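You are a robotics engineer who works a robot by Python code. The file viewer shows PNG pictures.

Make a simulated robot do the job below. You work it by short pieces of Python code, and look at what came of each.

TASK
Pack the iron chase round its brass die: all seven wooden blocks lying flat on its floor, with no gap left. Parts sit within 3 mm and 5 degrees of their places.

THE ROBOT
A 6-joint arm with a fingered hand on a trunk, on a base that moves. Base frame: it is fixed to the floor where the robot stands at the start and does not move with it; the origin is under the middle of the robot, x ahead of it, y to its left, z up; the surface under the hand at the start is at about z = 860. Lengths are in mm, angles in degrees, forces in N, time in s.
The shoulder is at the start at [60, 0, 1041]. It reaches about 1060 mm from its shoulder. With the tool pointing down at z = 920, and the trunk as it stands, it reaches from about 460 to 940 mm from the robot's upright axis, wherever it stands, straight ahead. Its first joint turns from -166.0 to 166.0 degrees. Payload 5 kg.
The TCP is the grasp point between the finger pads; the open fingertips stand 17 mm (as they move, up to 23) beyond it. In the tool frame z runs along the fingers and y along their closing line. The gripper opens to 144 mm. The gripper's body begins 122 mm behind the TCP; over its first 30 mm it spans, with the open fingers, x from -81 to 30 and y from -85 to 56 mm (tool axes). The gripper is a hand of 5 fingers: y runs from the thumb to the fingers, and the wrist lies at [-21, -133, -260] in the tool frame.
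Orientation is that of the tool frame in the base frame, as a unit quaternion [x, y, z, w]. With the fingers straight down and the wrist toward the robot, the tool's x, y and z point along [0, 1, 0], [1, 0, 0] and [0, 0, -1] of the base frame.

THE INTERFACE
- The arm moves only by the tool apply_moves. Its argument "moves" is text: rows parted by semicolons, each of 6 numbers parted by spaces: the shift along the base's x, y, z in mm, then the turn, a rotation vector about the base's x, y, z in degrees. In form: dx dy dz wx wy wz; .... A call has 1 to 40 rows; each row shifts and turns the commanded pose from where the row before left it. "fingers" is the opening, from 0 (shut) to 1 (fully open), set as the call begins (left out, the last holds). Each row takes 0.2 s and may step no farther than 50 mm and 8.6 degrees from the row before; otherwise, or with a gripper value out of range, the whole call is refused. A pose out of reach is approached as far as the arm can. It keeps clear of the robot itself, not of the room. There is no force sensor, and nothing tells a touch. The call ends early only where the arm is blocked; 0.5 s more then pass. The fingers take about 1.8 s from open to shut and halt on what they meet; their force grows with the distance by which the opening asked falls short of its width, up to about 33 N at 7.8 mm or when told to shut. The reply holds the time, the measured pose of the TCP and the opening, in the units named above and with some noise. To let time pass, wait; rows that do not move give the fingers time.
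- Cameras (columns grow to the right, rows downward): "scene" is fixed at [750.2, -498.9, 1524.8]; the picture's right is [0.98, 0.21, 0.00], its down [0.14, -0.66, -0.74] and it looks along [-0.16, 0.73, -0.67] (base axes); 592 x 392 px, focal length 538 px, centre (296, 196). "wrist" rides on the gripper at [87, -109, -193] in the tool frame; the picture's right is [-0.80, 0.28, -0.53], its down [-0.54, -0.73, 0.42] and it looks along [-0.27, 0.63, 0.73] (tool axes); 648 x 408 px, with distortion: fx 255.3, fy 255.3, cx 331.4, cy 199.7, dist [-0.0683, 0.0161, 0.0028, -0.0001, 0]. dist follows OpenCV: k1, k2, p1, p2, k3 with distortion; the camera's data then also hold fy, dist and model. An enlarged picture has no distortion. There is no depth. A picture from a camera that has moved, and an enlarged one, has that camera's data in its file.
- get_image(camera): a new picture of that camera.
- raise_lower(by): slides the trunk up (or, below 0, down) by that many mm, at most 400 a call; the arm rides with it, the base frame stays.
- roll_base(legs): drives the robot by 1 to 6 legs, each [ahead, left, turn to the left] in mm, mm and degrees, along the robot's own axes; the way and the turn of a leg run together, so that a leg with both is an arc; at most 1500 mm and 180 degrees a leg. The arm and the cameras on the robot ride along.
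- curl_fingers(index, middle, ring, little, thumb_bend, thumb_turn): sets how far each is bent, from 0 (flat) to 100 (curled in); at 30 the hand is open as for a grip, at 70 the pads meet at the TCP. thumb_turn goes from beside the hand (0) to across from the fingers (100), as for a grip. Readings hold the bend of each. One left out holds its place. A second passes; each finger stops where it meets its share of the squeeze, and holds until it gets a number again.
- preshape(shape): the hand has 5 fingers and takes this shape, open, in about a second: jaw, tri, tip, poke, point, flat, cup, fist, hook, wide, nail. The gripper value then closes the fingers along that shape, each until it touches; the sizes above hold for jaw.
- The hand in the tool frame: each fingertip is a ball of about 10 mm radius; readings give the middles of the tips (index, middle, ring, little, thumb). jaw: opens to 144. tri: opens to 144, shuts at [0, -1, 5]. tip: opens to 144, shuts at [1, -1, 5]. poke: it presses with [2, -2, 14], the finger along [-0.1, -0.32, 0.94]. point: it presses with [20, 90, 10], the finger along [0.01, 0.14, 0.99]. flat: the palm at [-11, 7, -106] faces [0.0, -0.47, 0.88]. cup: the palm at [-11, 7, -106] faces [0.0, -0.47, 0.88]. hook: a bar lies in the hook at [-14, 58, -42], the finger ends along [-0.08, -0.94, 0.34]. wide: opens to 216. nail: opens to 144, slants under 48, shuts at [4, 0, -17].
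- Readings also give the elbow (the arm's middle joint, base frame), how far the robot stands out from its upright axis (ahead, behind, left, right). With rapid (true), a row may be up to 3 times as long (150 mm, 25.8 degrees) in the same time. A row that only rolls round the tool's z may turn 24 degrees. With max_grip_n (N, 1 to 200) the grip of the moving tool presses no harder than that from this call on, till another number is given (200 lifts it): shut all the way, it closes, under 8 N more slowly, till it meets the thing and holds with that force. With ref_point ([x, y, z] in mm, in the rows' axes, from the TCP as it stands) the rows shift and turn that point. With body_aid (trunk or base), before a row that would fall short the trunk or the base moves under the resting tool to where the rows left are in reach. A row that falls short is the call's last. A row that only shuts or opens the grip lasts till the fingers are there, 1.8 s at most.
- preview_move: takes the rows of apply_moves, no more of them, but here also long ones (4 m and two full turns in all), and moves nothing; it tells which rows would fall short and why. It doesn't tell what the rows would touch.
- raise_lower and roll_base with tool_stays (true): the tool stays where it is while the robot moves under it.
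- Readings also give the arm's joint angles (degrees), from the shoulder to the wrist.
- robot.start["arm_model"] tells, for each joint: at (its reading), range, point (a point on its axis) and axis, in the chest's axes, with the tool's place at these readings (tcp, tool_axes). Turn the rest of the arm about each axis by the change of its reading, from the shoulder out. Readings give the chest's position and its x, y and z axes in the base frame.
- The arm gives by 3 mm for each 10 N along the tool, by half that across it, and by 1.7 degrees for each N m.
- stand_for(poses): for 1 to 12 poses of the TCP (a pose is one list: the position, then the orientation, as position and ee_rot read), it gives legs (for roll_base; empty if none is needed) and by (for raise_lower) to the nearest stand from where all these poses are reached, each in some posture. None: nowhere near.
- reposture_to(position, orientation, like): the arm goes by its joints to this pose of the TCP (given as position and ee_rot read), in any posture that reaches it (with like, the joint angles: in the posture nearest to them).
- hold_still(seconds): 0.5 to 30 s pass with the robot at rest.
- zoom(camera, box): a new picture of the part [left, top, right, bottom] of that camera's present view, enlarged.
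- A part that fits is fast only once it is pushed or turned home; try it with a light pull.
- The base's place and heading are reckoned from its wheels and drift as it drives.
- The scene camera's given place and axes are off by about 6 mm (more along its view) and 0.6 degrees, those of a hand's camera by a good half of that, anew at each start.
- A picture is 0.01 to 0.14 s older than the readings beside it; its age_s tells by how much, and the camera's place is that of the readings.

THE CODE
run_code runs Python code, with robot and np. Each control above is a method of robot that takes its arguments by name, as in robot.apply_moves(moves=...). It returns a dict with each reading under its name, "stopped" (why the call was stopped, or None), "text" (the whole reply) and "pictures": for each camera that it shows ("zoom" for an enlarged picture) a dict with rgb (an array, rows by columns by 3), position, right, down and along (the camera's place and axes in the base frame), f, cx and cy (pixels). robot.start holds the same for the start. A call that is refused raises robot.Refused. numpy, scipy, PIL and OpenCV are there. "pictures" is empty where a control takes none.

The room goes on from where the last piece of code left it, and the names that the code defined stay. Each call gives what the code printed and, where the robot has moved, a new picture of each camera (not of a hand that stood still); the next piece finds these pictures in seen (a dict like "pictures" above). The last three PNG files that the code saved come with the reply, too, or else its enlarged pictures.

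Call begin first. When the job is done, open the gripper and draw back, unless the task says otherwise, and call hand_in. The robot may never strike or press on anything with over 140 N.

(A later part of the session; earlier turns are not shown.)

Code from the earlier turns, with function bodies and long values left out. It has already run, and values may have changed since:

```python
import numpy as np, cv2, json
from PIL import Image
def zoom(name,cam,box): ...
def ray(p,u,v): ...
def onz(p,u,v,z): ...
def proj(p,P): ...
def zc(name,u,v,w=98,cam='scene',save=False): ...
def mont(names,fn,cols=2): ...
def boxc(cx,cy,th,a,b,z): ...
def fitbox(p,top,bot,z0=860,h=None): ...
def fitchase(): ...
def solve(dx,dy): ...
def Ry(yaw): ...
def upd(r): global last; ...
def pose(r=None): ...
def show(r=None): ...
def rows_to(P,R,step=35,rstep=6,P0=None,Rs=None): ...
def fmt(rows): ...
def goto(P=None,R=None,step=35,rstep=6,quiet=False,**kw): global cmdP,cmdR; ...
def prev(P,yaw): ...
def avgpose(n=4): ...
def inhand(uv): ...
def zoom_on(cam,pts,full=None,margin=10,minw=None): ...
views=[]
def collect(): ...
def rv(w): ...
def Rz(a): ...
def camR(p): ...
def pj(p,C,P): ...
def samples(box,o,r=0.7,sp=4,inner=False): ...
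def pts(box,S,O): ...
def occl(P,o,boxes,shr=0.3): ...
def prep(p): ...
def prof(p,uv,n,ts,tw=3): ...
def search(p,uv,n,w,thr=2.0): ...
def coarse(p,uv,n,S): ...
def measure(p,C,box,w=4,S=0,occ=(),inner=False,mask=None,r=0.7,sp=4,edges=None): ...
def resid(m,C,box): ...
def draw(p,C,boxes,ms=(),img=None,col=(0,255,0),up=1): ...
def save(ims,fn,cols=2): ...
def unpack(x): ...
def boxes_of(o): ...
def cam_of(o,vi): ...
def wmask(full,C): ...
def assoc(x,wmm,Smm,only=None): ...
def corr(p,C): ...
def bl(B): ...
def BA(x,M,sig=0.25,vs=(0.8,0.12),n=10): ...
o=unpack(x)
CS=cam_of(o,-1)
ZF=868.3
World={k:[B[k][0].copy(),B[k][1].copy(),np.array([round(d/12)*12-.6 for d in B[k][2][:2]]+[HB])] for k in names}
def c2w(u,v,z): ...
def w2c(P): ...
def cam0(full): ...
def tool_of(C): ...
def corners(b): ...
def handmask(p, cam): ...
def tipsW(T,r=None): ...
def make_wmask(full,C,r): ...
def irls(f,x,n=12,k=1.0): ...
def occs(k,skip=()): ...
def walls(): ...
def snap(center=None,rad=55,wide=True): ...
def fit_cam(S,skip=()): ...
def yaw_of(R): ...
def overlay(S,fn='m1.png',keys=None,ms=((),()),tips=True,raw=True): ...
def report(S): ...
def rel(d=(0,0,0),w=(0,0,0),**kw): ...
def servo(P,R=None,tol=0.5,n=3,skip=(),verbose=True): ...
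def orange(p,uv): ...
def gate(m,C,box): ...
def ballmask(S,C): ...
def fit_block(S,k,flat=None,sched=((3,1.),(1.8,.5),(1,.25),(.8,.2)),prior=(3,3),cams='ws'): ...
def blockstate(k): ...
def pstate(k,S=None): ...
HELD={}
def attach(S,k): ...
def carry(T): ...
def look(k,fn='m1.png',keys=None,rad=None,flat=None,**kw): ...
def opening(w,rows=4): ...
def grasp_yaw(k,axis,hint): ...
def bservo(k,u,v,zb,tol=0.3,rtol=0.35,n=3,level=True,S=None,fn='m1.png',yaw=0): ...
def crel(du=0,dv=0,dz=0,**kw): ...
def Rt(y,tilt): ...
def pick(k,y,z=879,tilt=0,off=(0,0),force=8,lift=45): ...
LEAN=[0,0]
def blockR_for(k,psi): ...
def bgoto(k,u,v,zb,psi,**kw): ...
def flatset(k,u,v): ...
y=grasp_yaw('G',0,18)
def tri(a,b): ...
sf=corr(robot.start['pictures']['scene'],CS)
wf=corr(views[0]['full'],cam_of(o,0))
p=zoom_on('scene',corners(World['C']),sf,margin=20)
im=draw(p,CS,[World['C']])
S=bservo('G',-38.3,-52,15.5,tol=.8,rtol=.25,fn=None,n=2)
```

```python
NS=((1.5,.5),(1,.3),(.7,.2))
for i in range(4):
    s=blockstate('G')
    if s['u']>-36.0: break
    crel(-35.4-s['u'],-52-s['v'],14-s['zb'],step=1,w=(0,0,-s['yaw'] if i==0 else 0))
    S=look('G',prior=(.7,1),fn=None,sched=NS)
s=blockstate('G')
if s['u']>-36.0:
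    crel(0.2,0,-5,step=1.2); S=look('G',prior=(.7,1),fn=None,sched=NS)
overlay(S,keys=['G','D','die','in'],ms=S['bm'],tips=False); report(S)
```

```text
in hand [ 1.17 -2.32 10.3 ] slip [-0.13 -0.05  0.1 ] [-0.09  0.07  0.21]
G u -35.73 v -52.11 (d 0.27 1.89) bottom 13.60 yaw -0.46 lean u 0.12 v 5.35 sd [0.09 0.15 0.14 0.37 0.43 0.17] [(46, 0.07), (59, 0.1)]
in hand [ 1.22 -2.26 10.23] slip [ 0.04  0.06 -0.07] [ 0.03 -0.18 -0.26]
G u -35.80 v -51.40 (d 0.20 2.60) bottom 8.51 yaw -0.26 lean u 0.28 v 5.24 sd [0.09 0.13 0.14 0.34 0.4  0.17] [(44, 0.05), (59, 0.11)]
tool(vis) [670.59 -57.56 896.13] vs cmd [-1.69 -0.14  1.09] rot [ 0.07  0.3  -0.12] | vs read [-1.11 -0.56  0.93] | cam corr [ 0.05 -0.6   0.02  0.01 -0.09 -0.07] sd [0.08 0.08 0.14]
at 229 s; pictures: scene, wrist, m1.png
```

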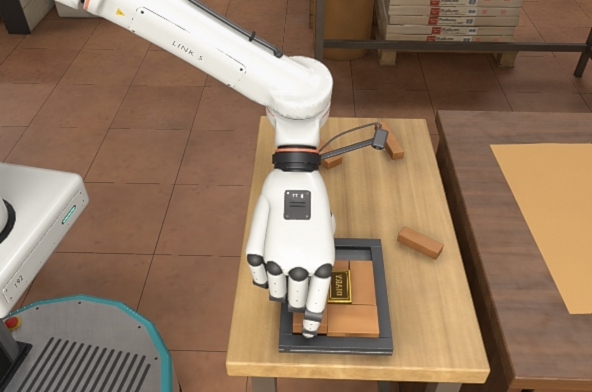

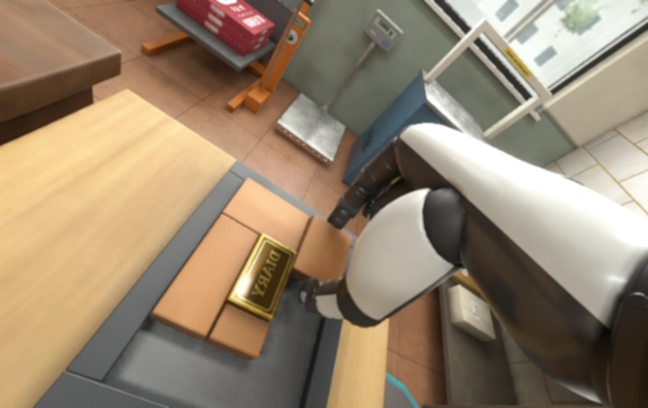

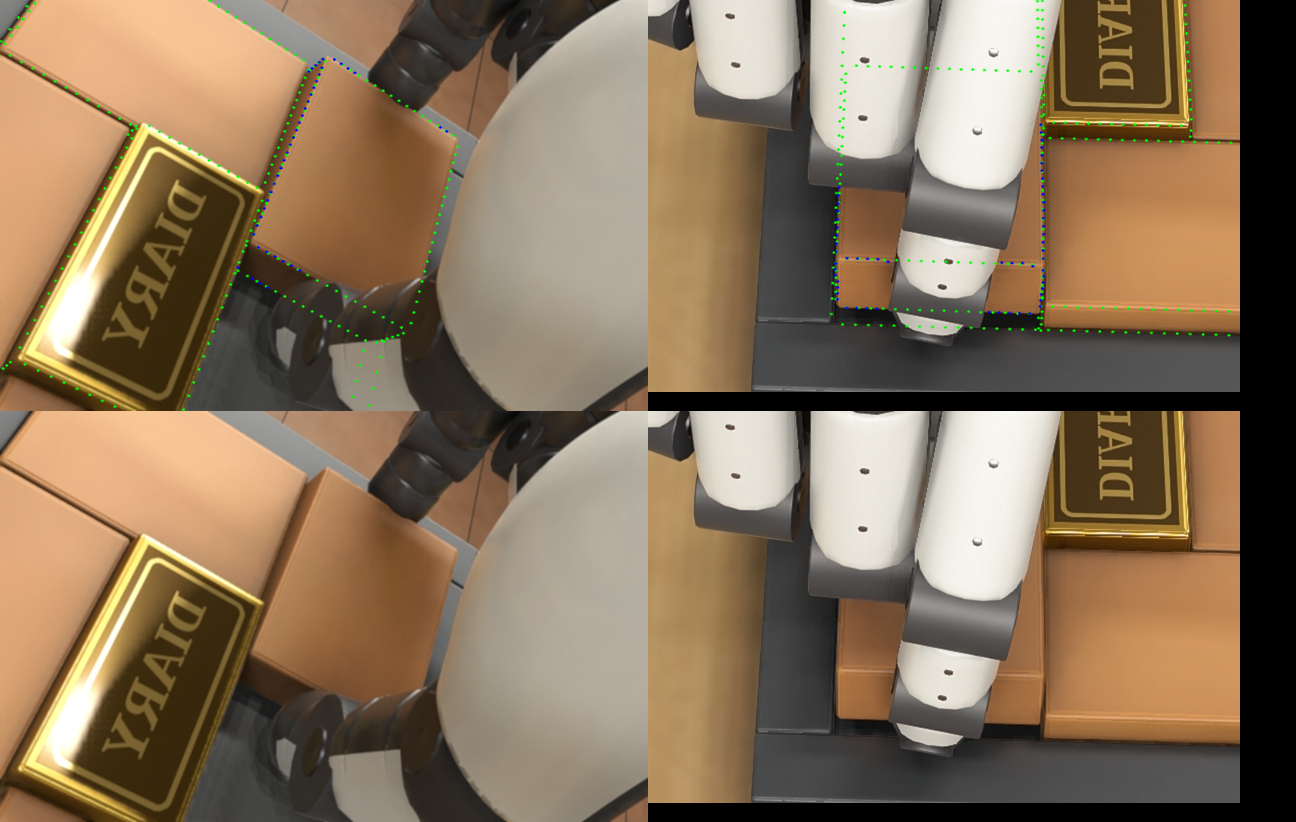

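```python
s=blockstate('G'); crel(0,-0.6,4.5-s['zb'],step=1.2); S=look('G',prior=(.7,1),fn=None,sched=NS)
s=blockstate('G'); crel(0,-53.5-s['v'],3.7-s['zb'],step=1); S=look('G',prior=(.7,1),fn=None,sched=NS)
overlay(S,keys=['G','D','die','in'],ms=S['bm'],tips=True); report(S); print([w2c(t)-[0,0,ZF] for t in tipsW(S['T'])[[0,4]]])
```

```text
in hand [ 1.11 -2.29 10.08] slip [-0.11 -0.03 -0.15] [ 0.21 -0.63 -0.01]
G u -35.86 v -52.60 (d 0.14 1.40) bottom 4.41 yaw -0.24 lean u 0.90 v 5.01 sd [0.1  0.16 0.17 0.37 0.44 0.21] [(37, 0.06), (58, 0.13)]
in hand [ 1.14 -2.35  9.99] slip [ 0.03 -0.06 -0.08] [-0.01  0.32 -0.15]
G u -35.81 v -51.96 (d 0.19 2.04) bottom 4.51 yaw -0.06 lean u 0.59 v 5.02 sd [0.1  0.14 0.15 0.35 0.43 0.2 ] [(38, 0.11), (58, 0.16)]
tool(vis) [670.78 -58.22 891.91] vs cmd [-1.76  0.68  1.6 ] rot [ 0.09  0.3  -0.08] | vs read [-0.92 -1.32 -0.29] | cam corr [ 0.71 -0.94  0.66  0.04 -0.04 -0.05] sd [0.08 0.08 0.14]
[array([-37.19, -89.43,  21.37]), array([-36.43, -13.7 ,  14.61])]
at 232 s; pictures: scene, wrist, m1.png
```

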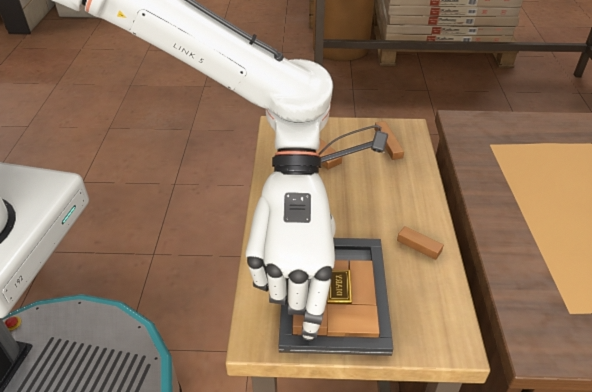

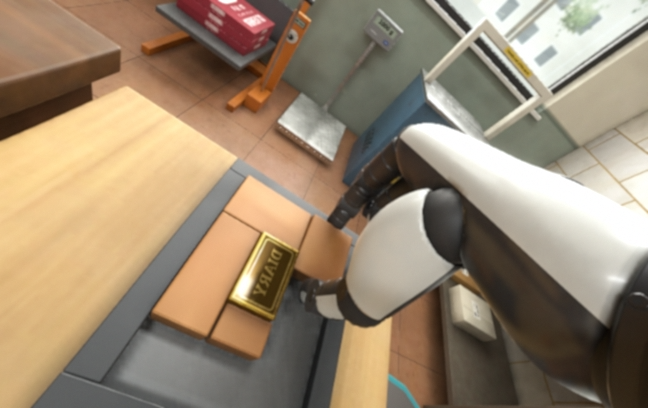

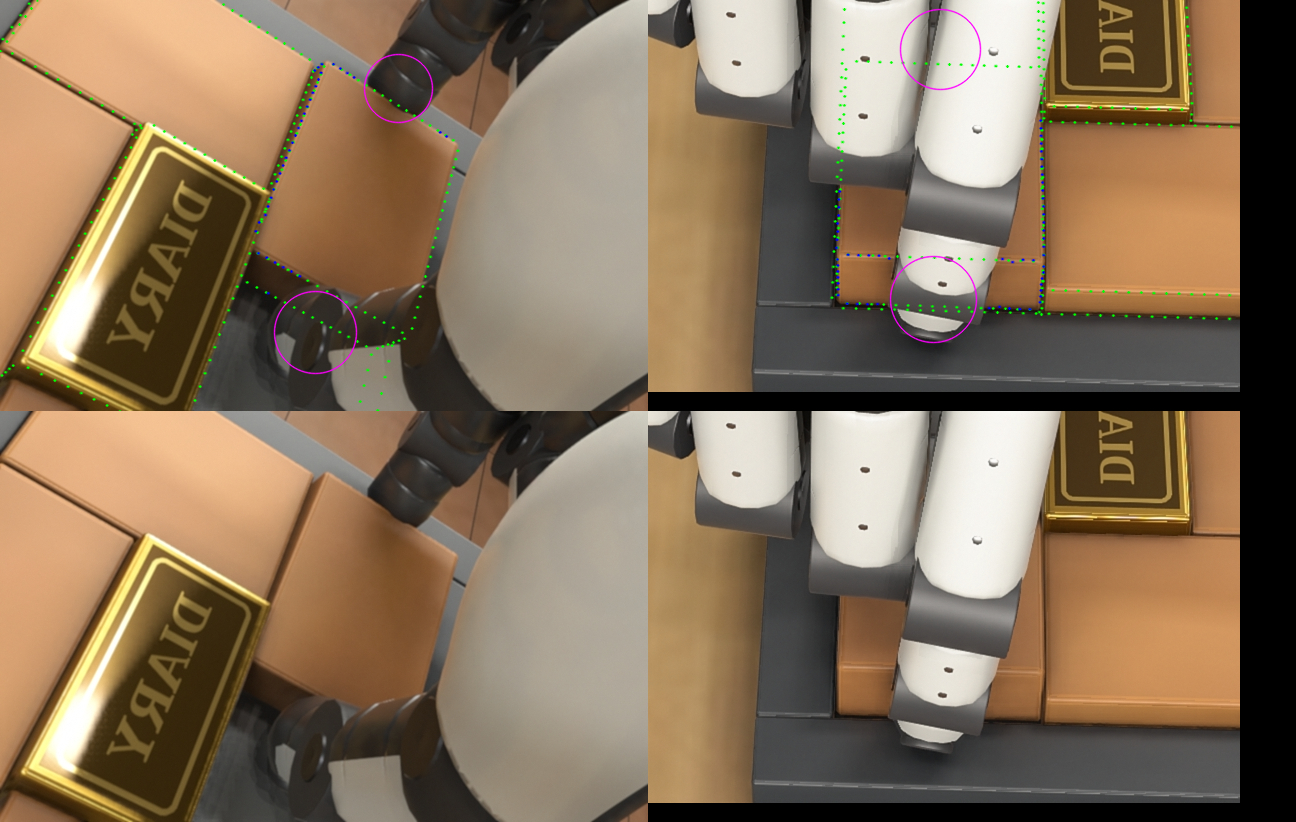

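```python
crel(0,-0.7,0)
opening(68); HELD.clear()
crel(0,0,12,step=4); crel(0,0,45,step=15)
flatset('G',-35.9,-53)
y=grasp_yaw('F',1,-25); print(y, World['F'][2])
c=World['F'][0]
goto([c[0],c[1],950],y,fingers=87/144)
S=look('G',flat=ZF,fn=None,cams='s',sched=NS)
S=look('D',flat=ZF,fn=None,cams='s',sched=NS[1:])
S=snap(center=c2w(-10,-30,880),rad=75); fit_cam(S); overlay(S,tips=False)
```

```text
opening 66.9 [[0.3, 44.6, 6.7], [-11.8, -4.7, -66.8], [0.7, -46.4, 3.8]]
-24.351272103201552 [23.4 71.4 17.8]
at [821.3 128.9 952. ] err [0.3 1.2 2. ] rot err [-0.54  0.2   0.11] w 85.2
G u -36.33 v -52.93 (d -0.33 1.07) bottom -0.00 yaw -0.49 lean u 0.00 v -0.00 sd [0.06 0.09 0.05 0.02 0.02 0.17] [(95, 0.06)]
D u 24.05 v -60.07 (d 0.05 -0.07) bottom -0.00 yaw 0.03 lean u 0.00 v -0.00 sd [0.06 0.07 0.05 0.02 0.02 0.14] [(129, 0.06)]
at 240 s; pictures: scene, wrist, m1.png
```

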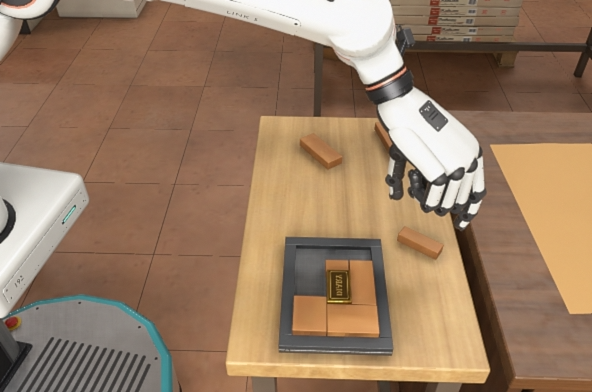

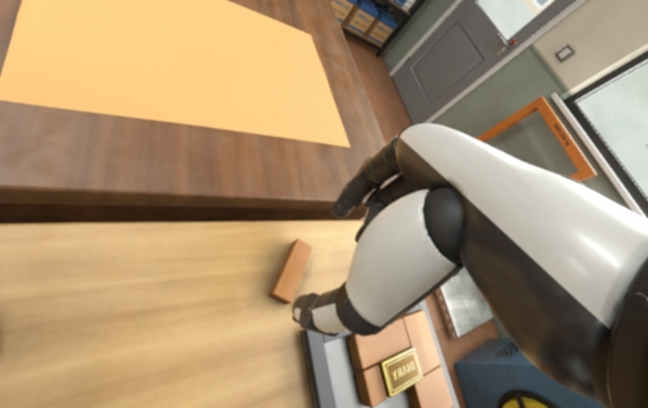

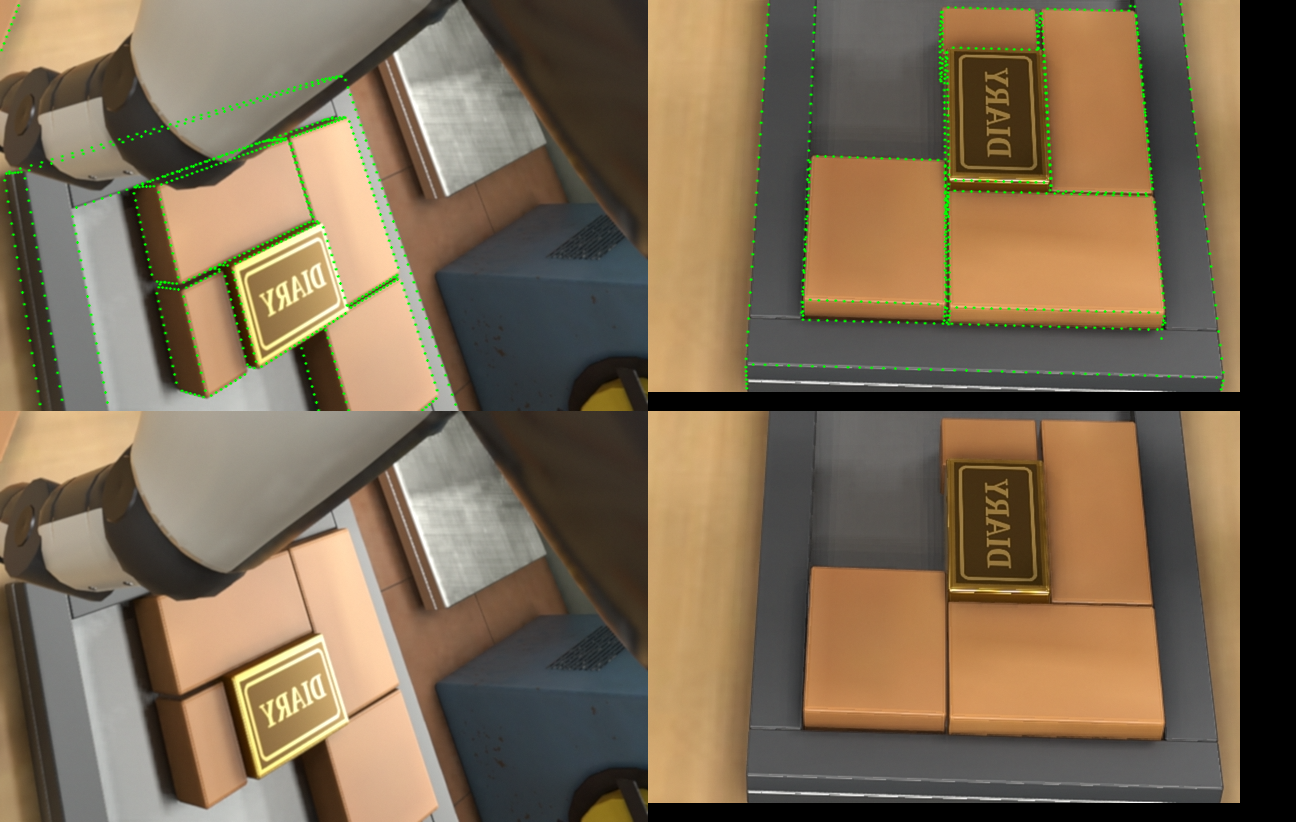

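```python
S=pick('F',y,z=880,tilt=-1.4)
```

```text
servo left [-0.43 -0.33  0.36] [ 0.14  0.22 -0.  ] iters 1
servo left [0.87 0.68 1.47] [ 0.27 -0.41 -0.04] iters 2
tool(vis) [820.7  127.33 880.23] vs cmd [-1.96  1.36  1.42] rot [-0.21  0.3   0.17] | vs read [ 0.4   0.13 -0.97] | cam corr [-0.04  0.96 -0.08 -0.03 -0.09 -0.1 ] sd [0.17 0.3  0.53]
at [820.3 127.1 881.2] err [-2.36  1.13  2.38] rot err [-0.38  0.23  0.21] w 65.7
F u 142.99 v 104.49 (d 166.99 92.49) bottom -7.53 yaw -34.22 lean u -0.60 v -0.40 sd [0.09 0.07 0.08 0.29 0.27 0.13] [(89, 0.07), (74, 0.1)]
grip 65.6 [[0.8, 42.6, 6.1], [-12.3, -3.5, -82.9], [-35.9, -7.1, -93.0], [-51.9, -8.2, -100.0], [0.0, -44.7, 4.2]]
in hand [ 1.01 -0.87 10.28] slip [-0.22  0.2   0.39] [ 0.13 -0.57 -0.06]
F u 143.62 v 104.20 (d 167.62 92.20) bottom 37.78 yaw -34.19 lean u -0.11 v 0.01 sd [0.08 0.06 0.07 0.27 0.21 0.12] [(91, 0.09), (83, 0.04)]
tips on block [ -0.3  -43.4    4.91] [-0.83 43.93  5.36]
at 254 s; pictures: scene, wrist, m1.png
```

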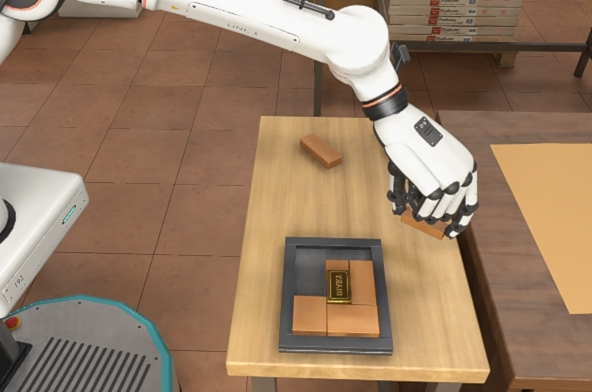

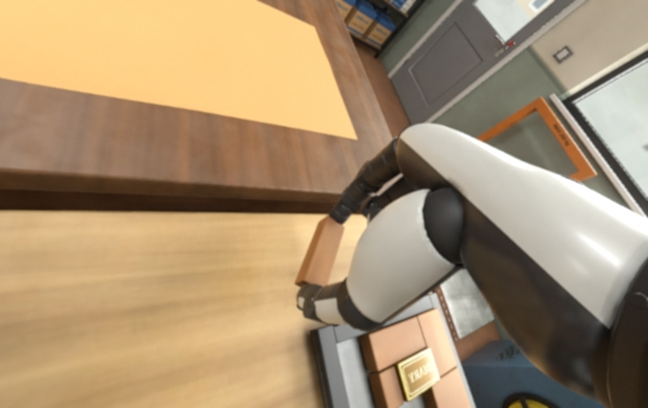

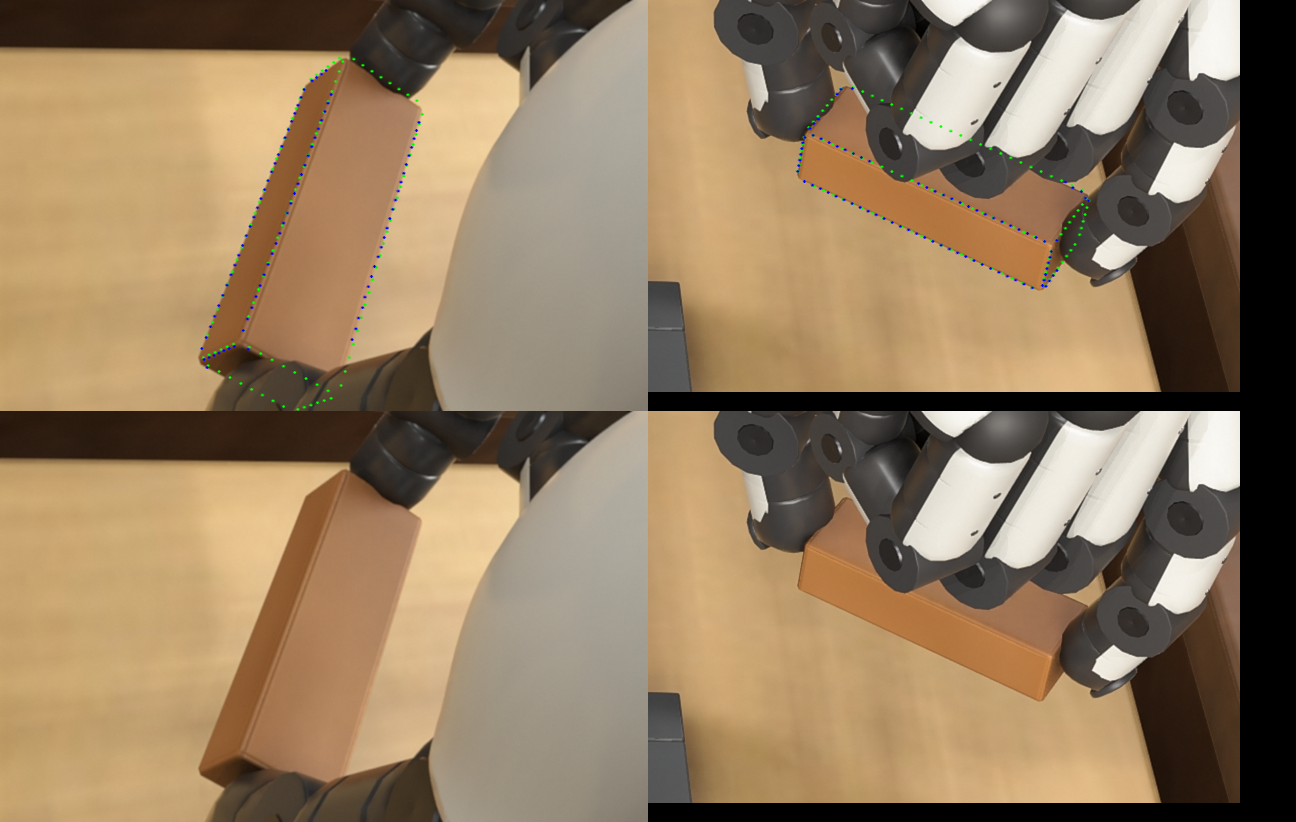

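```python
rel((0,0,20),quiet=True)
LEAN[:]=[0,10.5]
bgoto('F',-28,16.5,55,-80)
bgoto('F',-28,16.5,34,-80,step=8)
S=bservo('F',-28,16.5,34,tol=1,rtol=.3,fn=None,n=2)
crel(0,0,-20,step=4); S=look('F',prior=(.7,1),fn=None)
s=blockstate('F'); crel(-27-s['u'],15.5-s['v'],9.2-s['zb'],step=1.5,w=(0,0,-s['yaw'])); S=look('F',prior=(.7,1),fn=None,sched=NS)
overlay(S,keys=['F','G','C','die','in'],ms=S['bm'],tips=True); report(S); print([w2c(t)-[0,0,ZF] for t in tipsW(S['T'])[[0,4]]])
```

```text
at [667.8  14.8 945.6] err [1.53 1.9  3.14] rot err [-0.04  0.15 -0.  ] w 65.6
at [664.9  13.8 924.3] err [-1.37  0.9   2.84] rot err [-0.05  0.26 -0.02] w 65.6
in hand [ 0.72 -1.17 11.41] slip [-0.29 -0.3   1.13] [ 0.29 -0.08  0.22]
F u -30.43 v 16.86 (d -6.43 4.86) bottom 35.72 yaw -0.19 lean u 0.27 v 10.22 sd [0.08 0.32 0.25 0.61 0.34 0.2 ] [(91, 0.05), (30, 0.11)]
in hand [ 0.61 -1.04 11.77] slip [-0.12  0.13  0.36] [-0.03  0.32 -0.01]
F u -27.10 v 16.32 (d -3.10 4.32) bottom 33.35 yaw -0.22 lean u -0.32 v 10.26 sd [0.05 0.23 0.19 0.5  0.3  0.16] [(92, 0.06), (56, 0.07)]
in hand [ 0.6  -1.   11.67] slip [-0.    0.04 -0.1 ] [-0.32 -0.21 -0.09]
F u -27.52 v 15.41 (d -3.52 3.41) bottom 14.04 yaw -0.10 lean u -0.23 v 10.67 sd [0.07 0.26 0.21 0.5  0.33 0.17] [(91, 0.05), (29, 0.06)]
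in hand [ 1.05 -0.82 11.79] slip [0.44 0.19 0.11] [-0.3   0.13  0.52]
F u -26.91 v 15.98 (d -2.91 3.98) bottom 8.86 yaw -0.62 lean u -0.32 v 10.98 sd [0.08 0.3  0.22 0.52 0.42 0.17] [(71, 0.04), (28, 0.04)]
tool(vis) [667.33  12.94 897.78] vs cmd [-1.84 -0.26  2.89] rot [ 0.15  0.11 -0.31] | vs read [-0.17 -0.86 -1.52] | cam corr [-0.44  0.69  1.29  0.1  -0.02 -0.01] sd [0.05 0.07 0.12]
[array([-27.28, -25.41,  32.04]), array([-26.94,  60.45,  15.69])]
at 263 s; pictures: scene, wrist, m1.png
```

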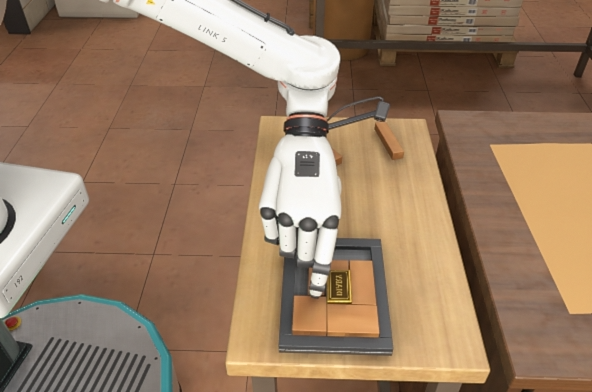

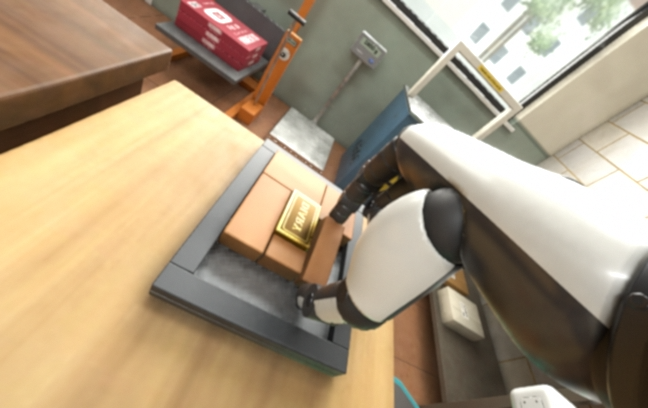

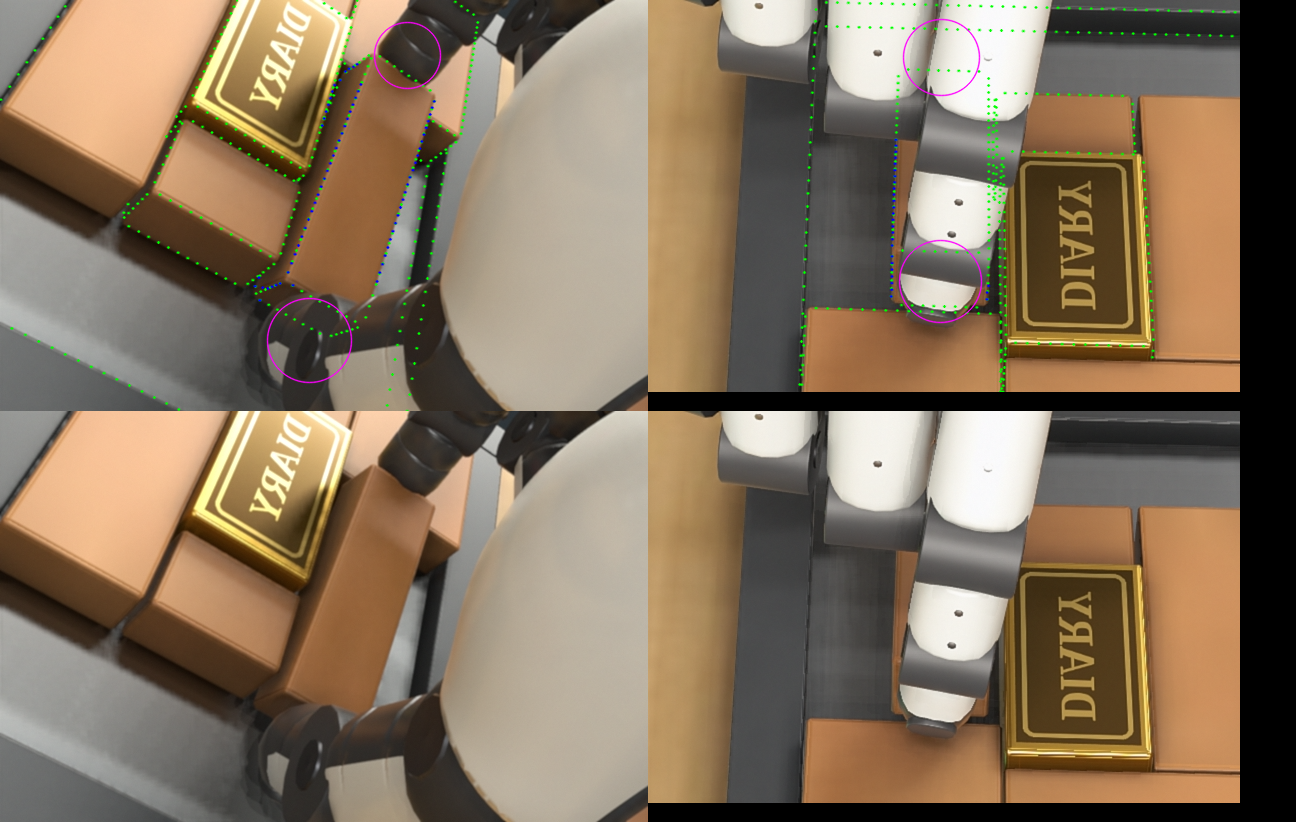

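```python
s=blockstate('F'); crel(-23.5-s['u'],14.5-s['v'],7.9-s['zb'],step=1); S=look('F',prior=(.5,.6),fn=None,sched=NS[1:])
overlay(S,keys=['F','G','C','die','in'],ms=S['bm'],tips=True); report(S); print([w2c(t)-[0,0,ZF] for t in tipsW(S['T'])[[0,4]]])
```

```text
in hand [ 0.96 -0.42 11.5 ] slip [-0.09  0.4  -0.29] [ 0.27 -0.09 -0.01]
F u -23.80 v 14.36 (d 0.20 2.36) bottom 8.47 yaw -0.54 lean u -0.34 v 10.64 sd [0.08 0.3  0.21 0.45 0.4  0.17] [(61, 0.06), (26, 0.04)]
tool(vis) [670.69  12.22 897.03] vs cmd [-2.1  -0.12  3.1 ] rot [ 0.23  0.03 -0.23] | vs read [-0.81 -0.78 -0.17] | cam corr [ 0.36 -0.21  0.9   0.15 -0.11  0.07] sd [0.05 0.07 0.14]
[array([-24.04, -26.72,  31.24]), array([-23.8 ,  59.16,  14.99])]
at 264 s; pictures: scene, wrist, m1.png
```

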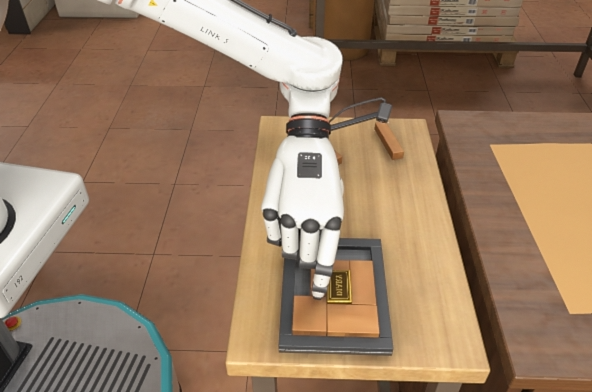

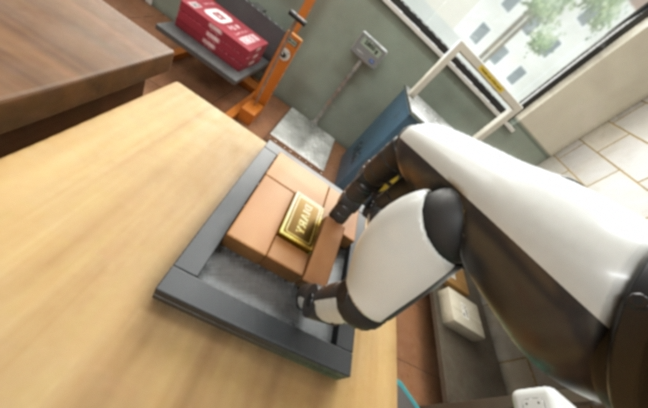

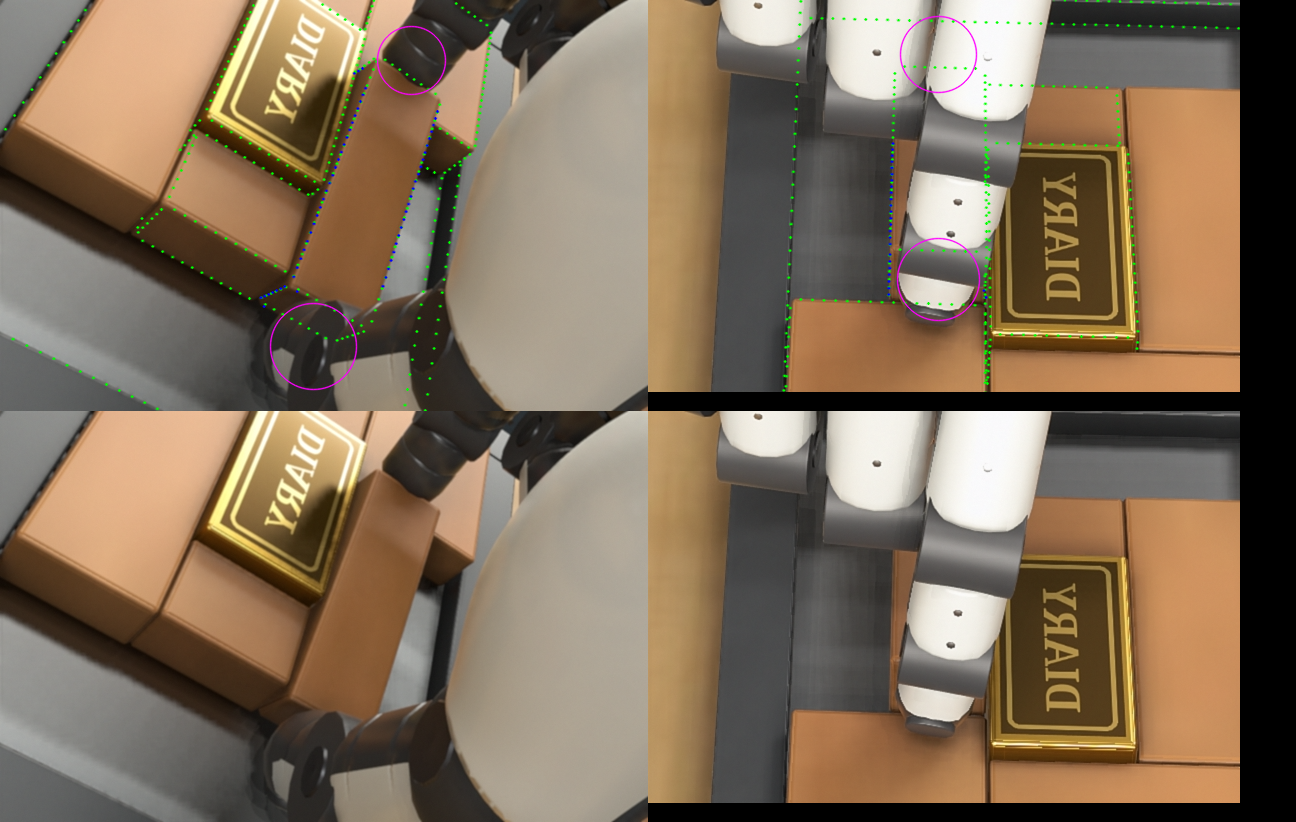

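```python
flatset('C',6.1,35.45)
crel(0,0,-1.2)
opening(82); HELD.clear()
flatset('F',-23.9,12.5)
S=look('F',flat=ZF,keys=['F','G','C','die','in'],sched=((2,.7),)+NS); print([w2c(t)-[0,0,ZF] for t in tipsW(S['T'])[[0,4]]])
```

```text
opening 83.0 [[-0.5, 51.4, 6.4], [-11.3, -4.9, -67.4], [-0.7, -54.5, 4.4]]
F u -24.07 v 13.81 (d -0.07 1.81) bottom 0.00 yaw -0.33 lean u -0.00 v -0.00 sd [0.06 0.11 0.05 0.02 0.02 0.17] [(63, 0.05), (35, 0.17)]
[array([-25.03, -34.96,  32.07]), array([-24.21,  67.68,  14.  ])]
at 267 s; pictures: scene, wrist, m1.png
```

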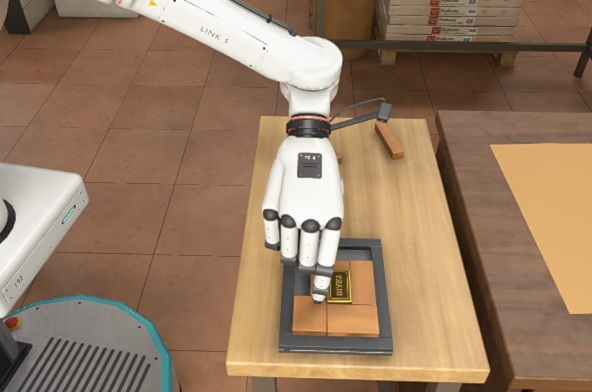

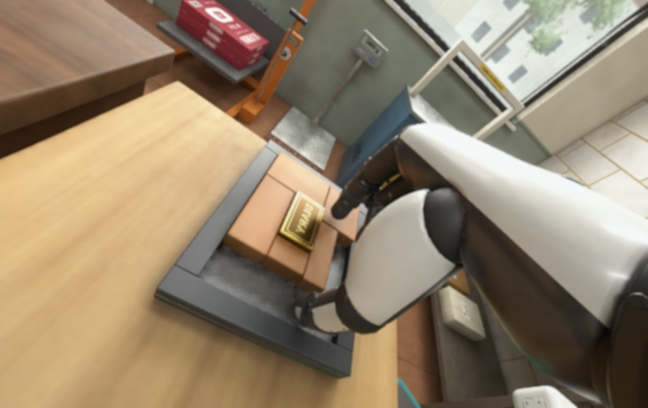

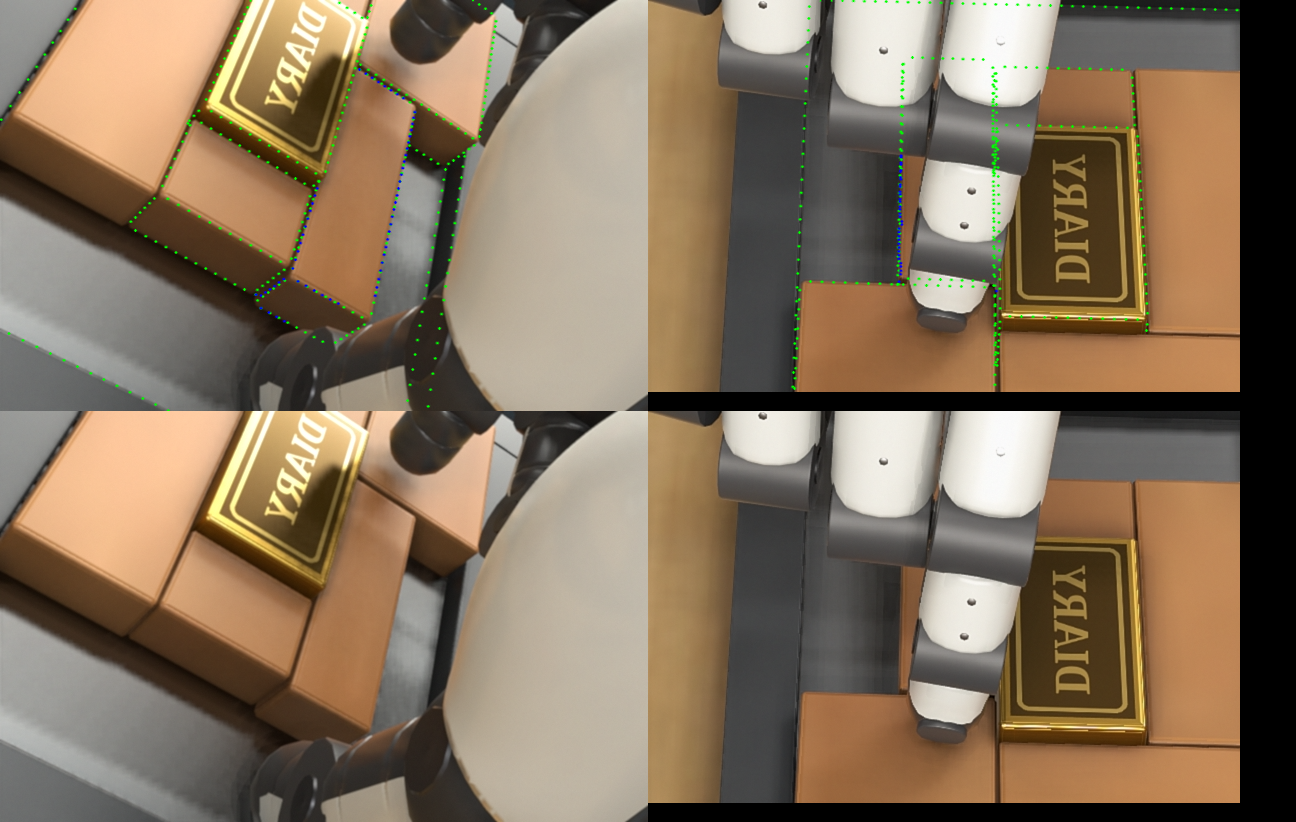

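```python
crel(0.3,-9.3,1,step=1.5)
flatset('F',-24,12.4)
S=look('F',flat=ZF,fn=None,sched=((2,.7),)+NS); print([w2c(t)-[0,0,ZF] for t in tipsW(S['T'])[[0,4]]])
for i in range(3):
    s=blockstate('F')
    if s['v']<11.3: break
    dv=10.9-s['v']; crel(0,dv,0,step=0.7); flatset('F',s['u'],s['v']+dv*0.7); flatset('G',-36.3,max(-54.7,s['v']+dv*.7-65.4))
    S=look('F',flat=ZF,fn=None,sched=NS); print([w2c(t)-[0,0,ZF] for t in tipsW(S['T'])[[0,4]]])
overlay(S,keys=['F','G','C','die','in'],ms=S['bm'],tips=True)
```

```text
F u -24.01 v 11.73 (d -0.01 -0.27) bottom -0.01 yaw -0.38 lean u -0.00 v -0.00 sd [0.06 0.15 0.05 0.02 0.02 0.15] [(55, 0.06), (27, 0.15)]
[array([-25.21, -44.13,  32.32]), array([-24.46,  58.19,  14.15])]
F u -24.07 v 11.24 (d -0.07 -0.76) bottom -0.00 yaw -0.39 lean u -0.00 v -0.00 sd [0.06 0.16 0.05 0.02 0.02 0.16] [(52, 0.04), (26, 0.13)]
[array([-25.04, -45.52,  32.57]), array([-24.12,  57.03,  14.49])]
at 270 s; pictures: scene, wrist, m1.png
```

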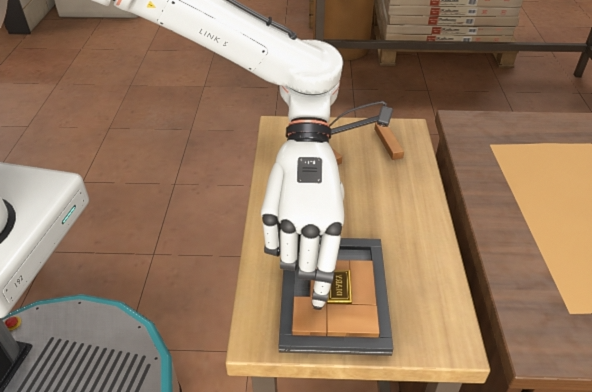

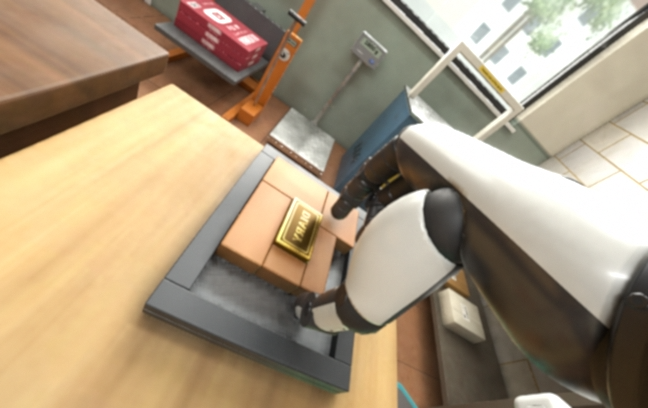

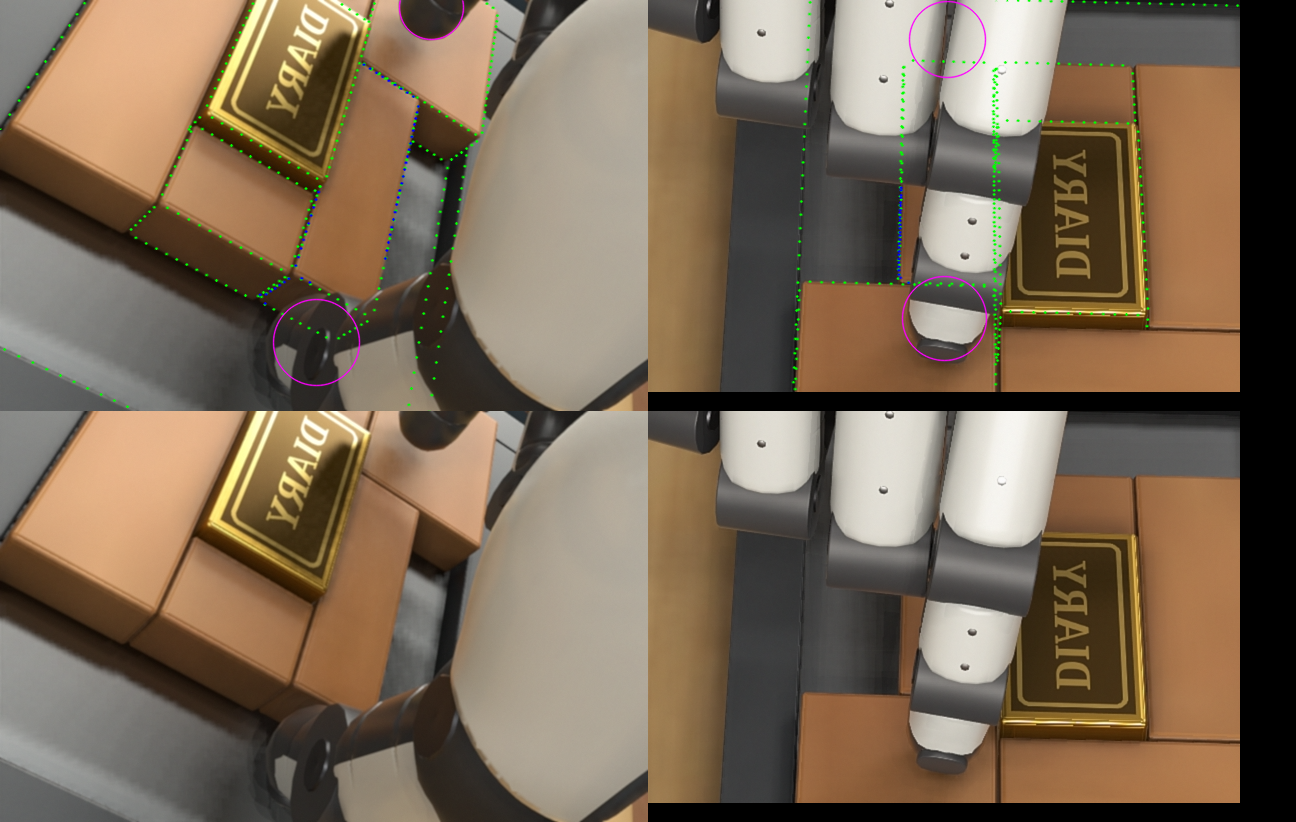

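```python
crel(0,3,1,step=2); crel(0,0,14,step=4); crel(0,0,45,step=15)
y=grasp_yaw('A',1,-43); print(y, World['A'][2])
c=World['A'][0]
goto([c[0],c[1],950],y,fingers=111/144)
for k in 'GFCE': S=look(k,flat=ZF,fn=None,cams='s',sched=NS[2:]*2,prior=(.5,.5))
sf=corr(robot.start['pictures']['scene'],CS)
p=zoom_on('scene',corners(World['in']),sf,margin=8); Image.fromarray(p['rgb']).save('m2.png')
S=pick('A',y,z=879.3,tilt=-1.2)
```

```text
-43.20763384931479 [35.4 95.4 17.8]
at [616.8 337.7 950.8] err [-0.59  0.95  0.8 ] rot err [-0.03  0.36 -0.27] w 112.5
G u -36.41 v -54.46 (d -0.41 -0.46) bottom -0.00 yaw -0.35 lean u 0.00 v -0.00 sd [0.06 0.09 0.05 0.02 0.02 0.15] [(93, 0.07)]
F u -24.12 v 11.10 (d -0.12 -0.90) bottom -0.00 yaw -0.53 lean u 0.00 v 0.00 sd [0.07 0.12 0.05 0.02 0.02 0.18] [(77, 0.12)]
C u 6.11 v 35.39 (d 0.11 -0.61) bottom -0.00 yaw 0.08 lean u 0.00 v 0.00 sd [0.09 0.16 0.05 0.02 0.02 0.37] [(54, 0.15)]
E u 41.84 v 5.87 (d -0.16 -0.13) bottom -0.00 yaw -0.12 lean u 0.00 v 0.00 sd [0.06 0.1  0.05 0.02 0.02 0.14] [(73, 0.04)]
servo left [ 0.28  0.01 -0.48] [ 0.08 -0.23  0.25] iters 0
servo left [ 0.08 -0.01  0.71] [0.08 0.18 0.19] iters 2
tool(vis) [617.43 335.6  879.2 ] vs cmd [-2.37 -0.05  2.48] rot [-0.21  0.33 -0.1 ] | vs read [ 0.03 -0.4  -1.1 ] | cam corr [ 0.44  0.22 -0.23 -0.02  0.   -0.08] sd [0.08 0.12 0.19]
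at [617.4 335.9 880.1] err [-2.4   0.26  3.39] rot err [-0.27  0.31 -0.17] w 91.0
A u -20.72 v 345.51 (d -32.72 279.51) bottom -7.24 yaw 36.81 lean u -0.23 v -0.24 sd [0.08 0.09 0.07 0.19 0.18 0.07] [(109, 0.04), (99, 0.08)]
grip 90.9 [[-0.6, 55.8, 6.6], [-12.4, -2.5, -83.1], [-35.7, -6.8, -92.6], [-51.7, -8.0, -100.1], [-0.1, -56.9, 3.8]]
in hand [ 0.96 -1.23  9.49] slip [ 0.06 -0.05 -0.38] [-0.04 -0.11 -0.  ]
A u -20.04 v 344.36 (d -32.04 278.36) bottom 36.33 yaw 36.80 lean u -0.23 v -0.14 sd [0.07 0.09 0.07 0.2  0.18 0.07] [(111, 0.04), (114, 0.18)]
tips on block [ -1.88 -56.94   4.23] [-0.72 55.79  4.39]
at 293 s; pictures: scene, wrist, m2.png, m1.png
```

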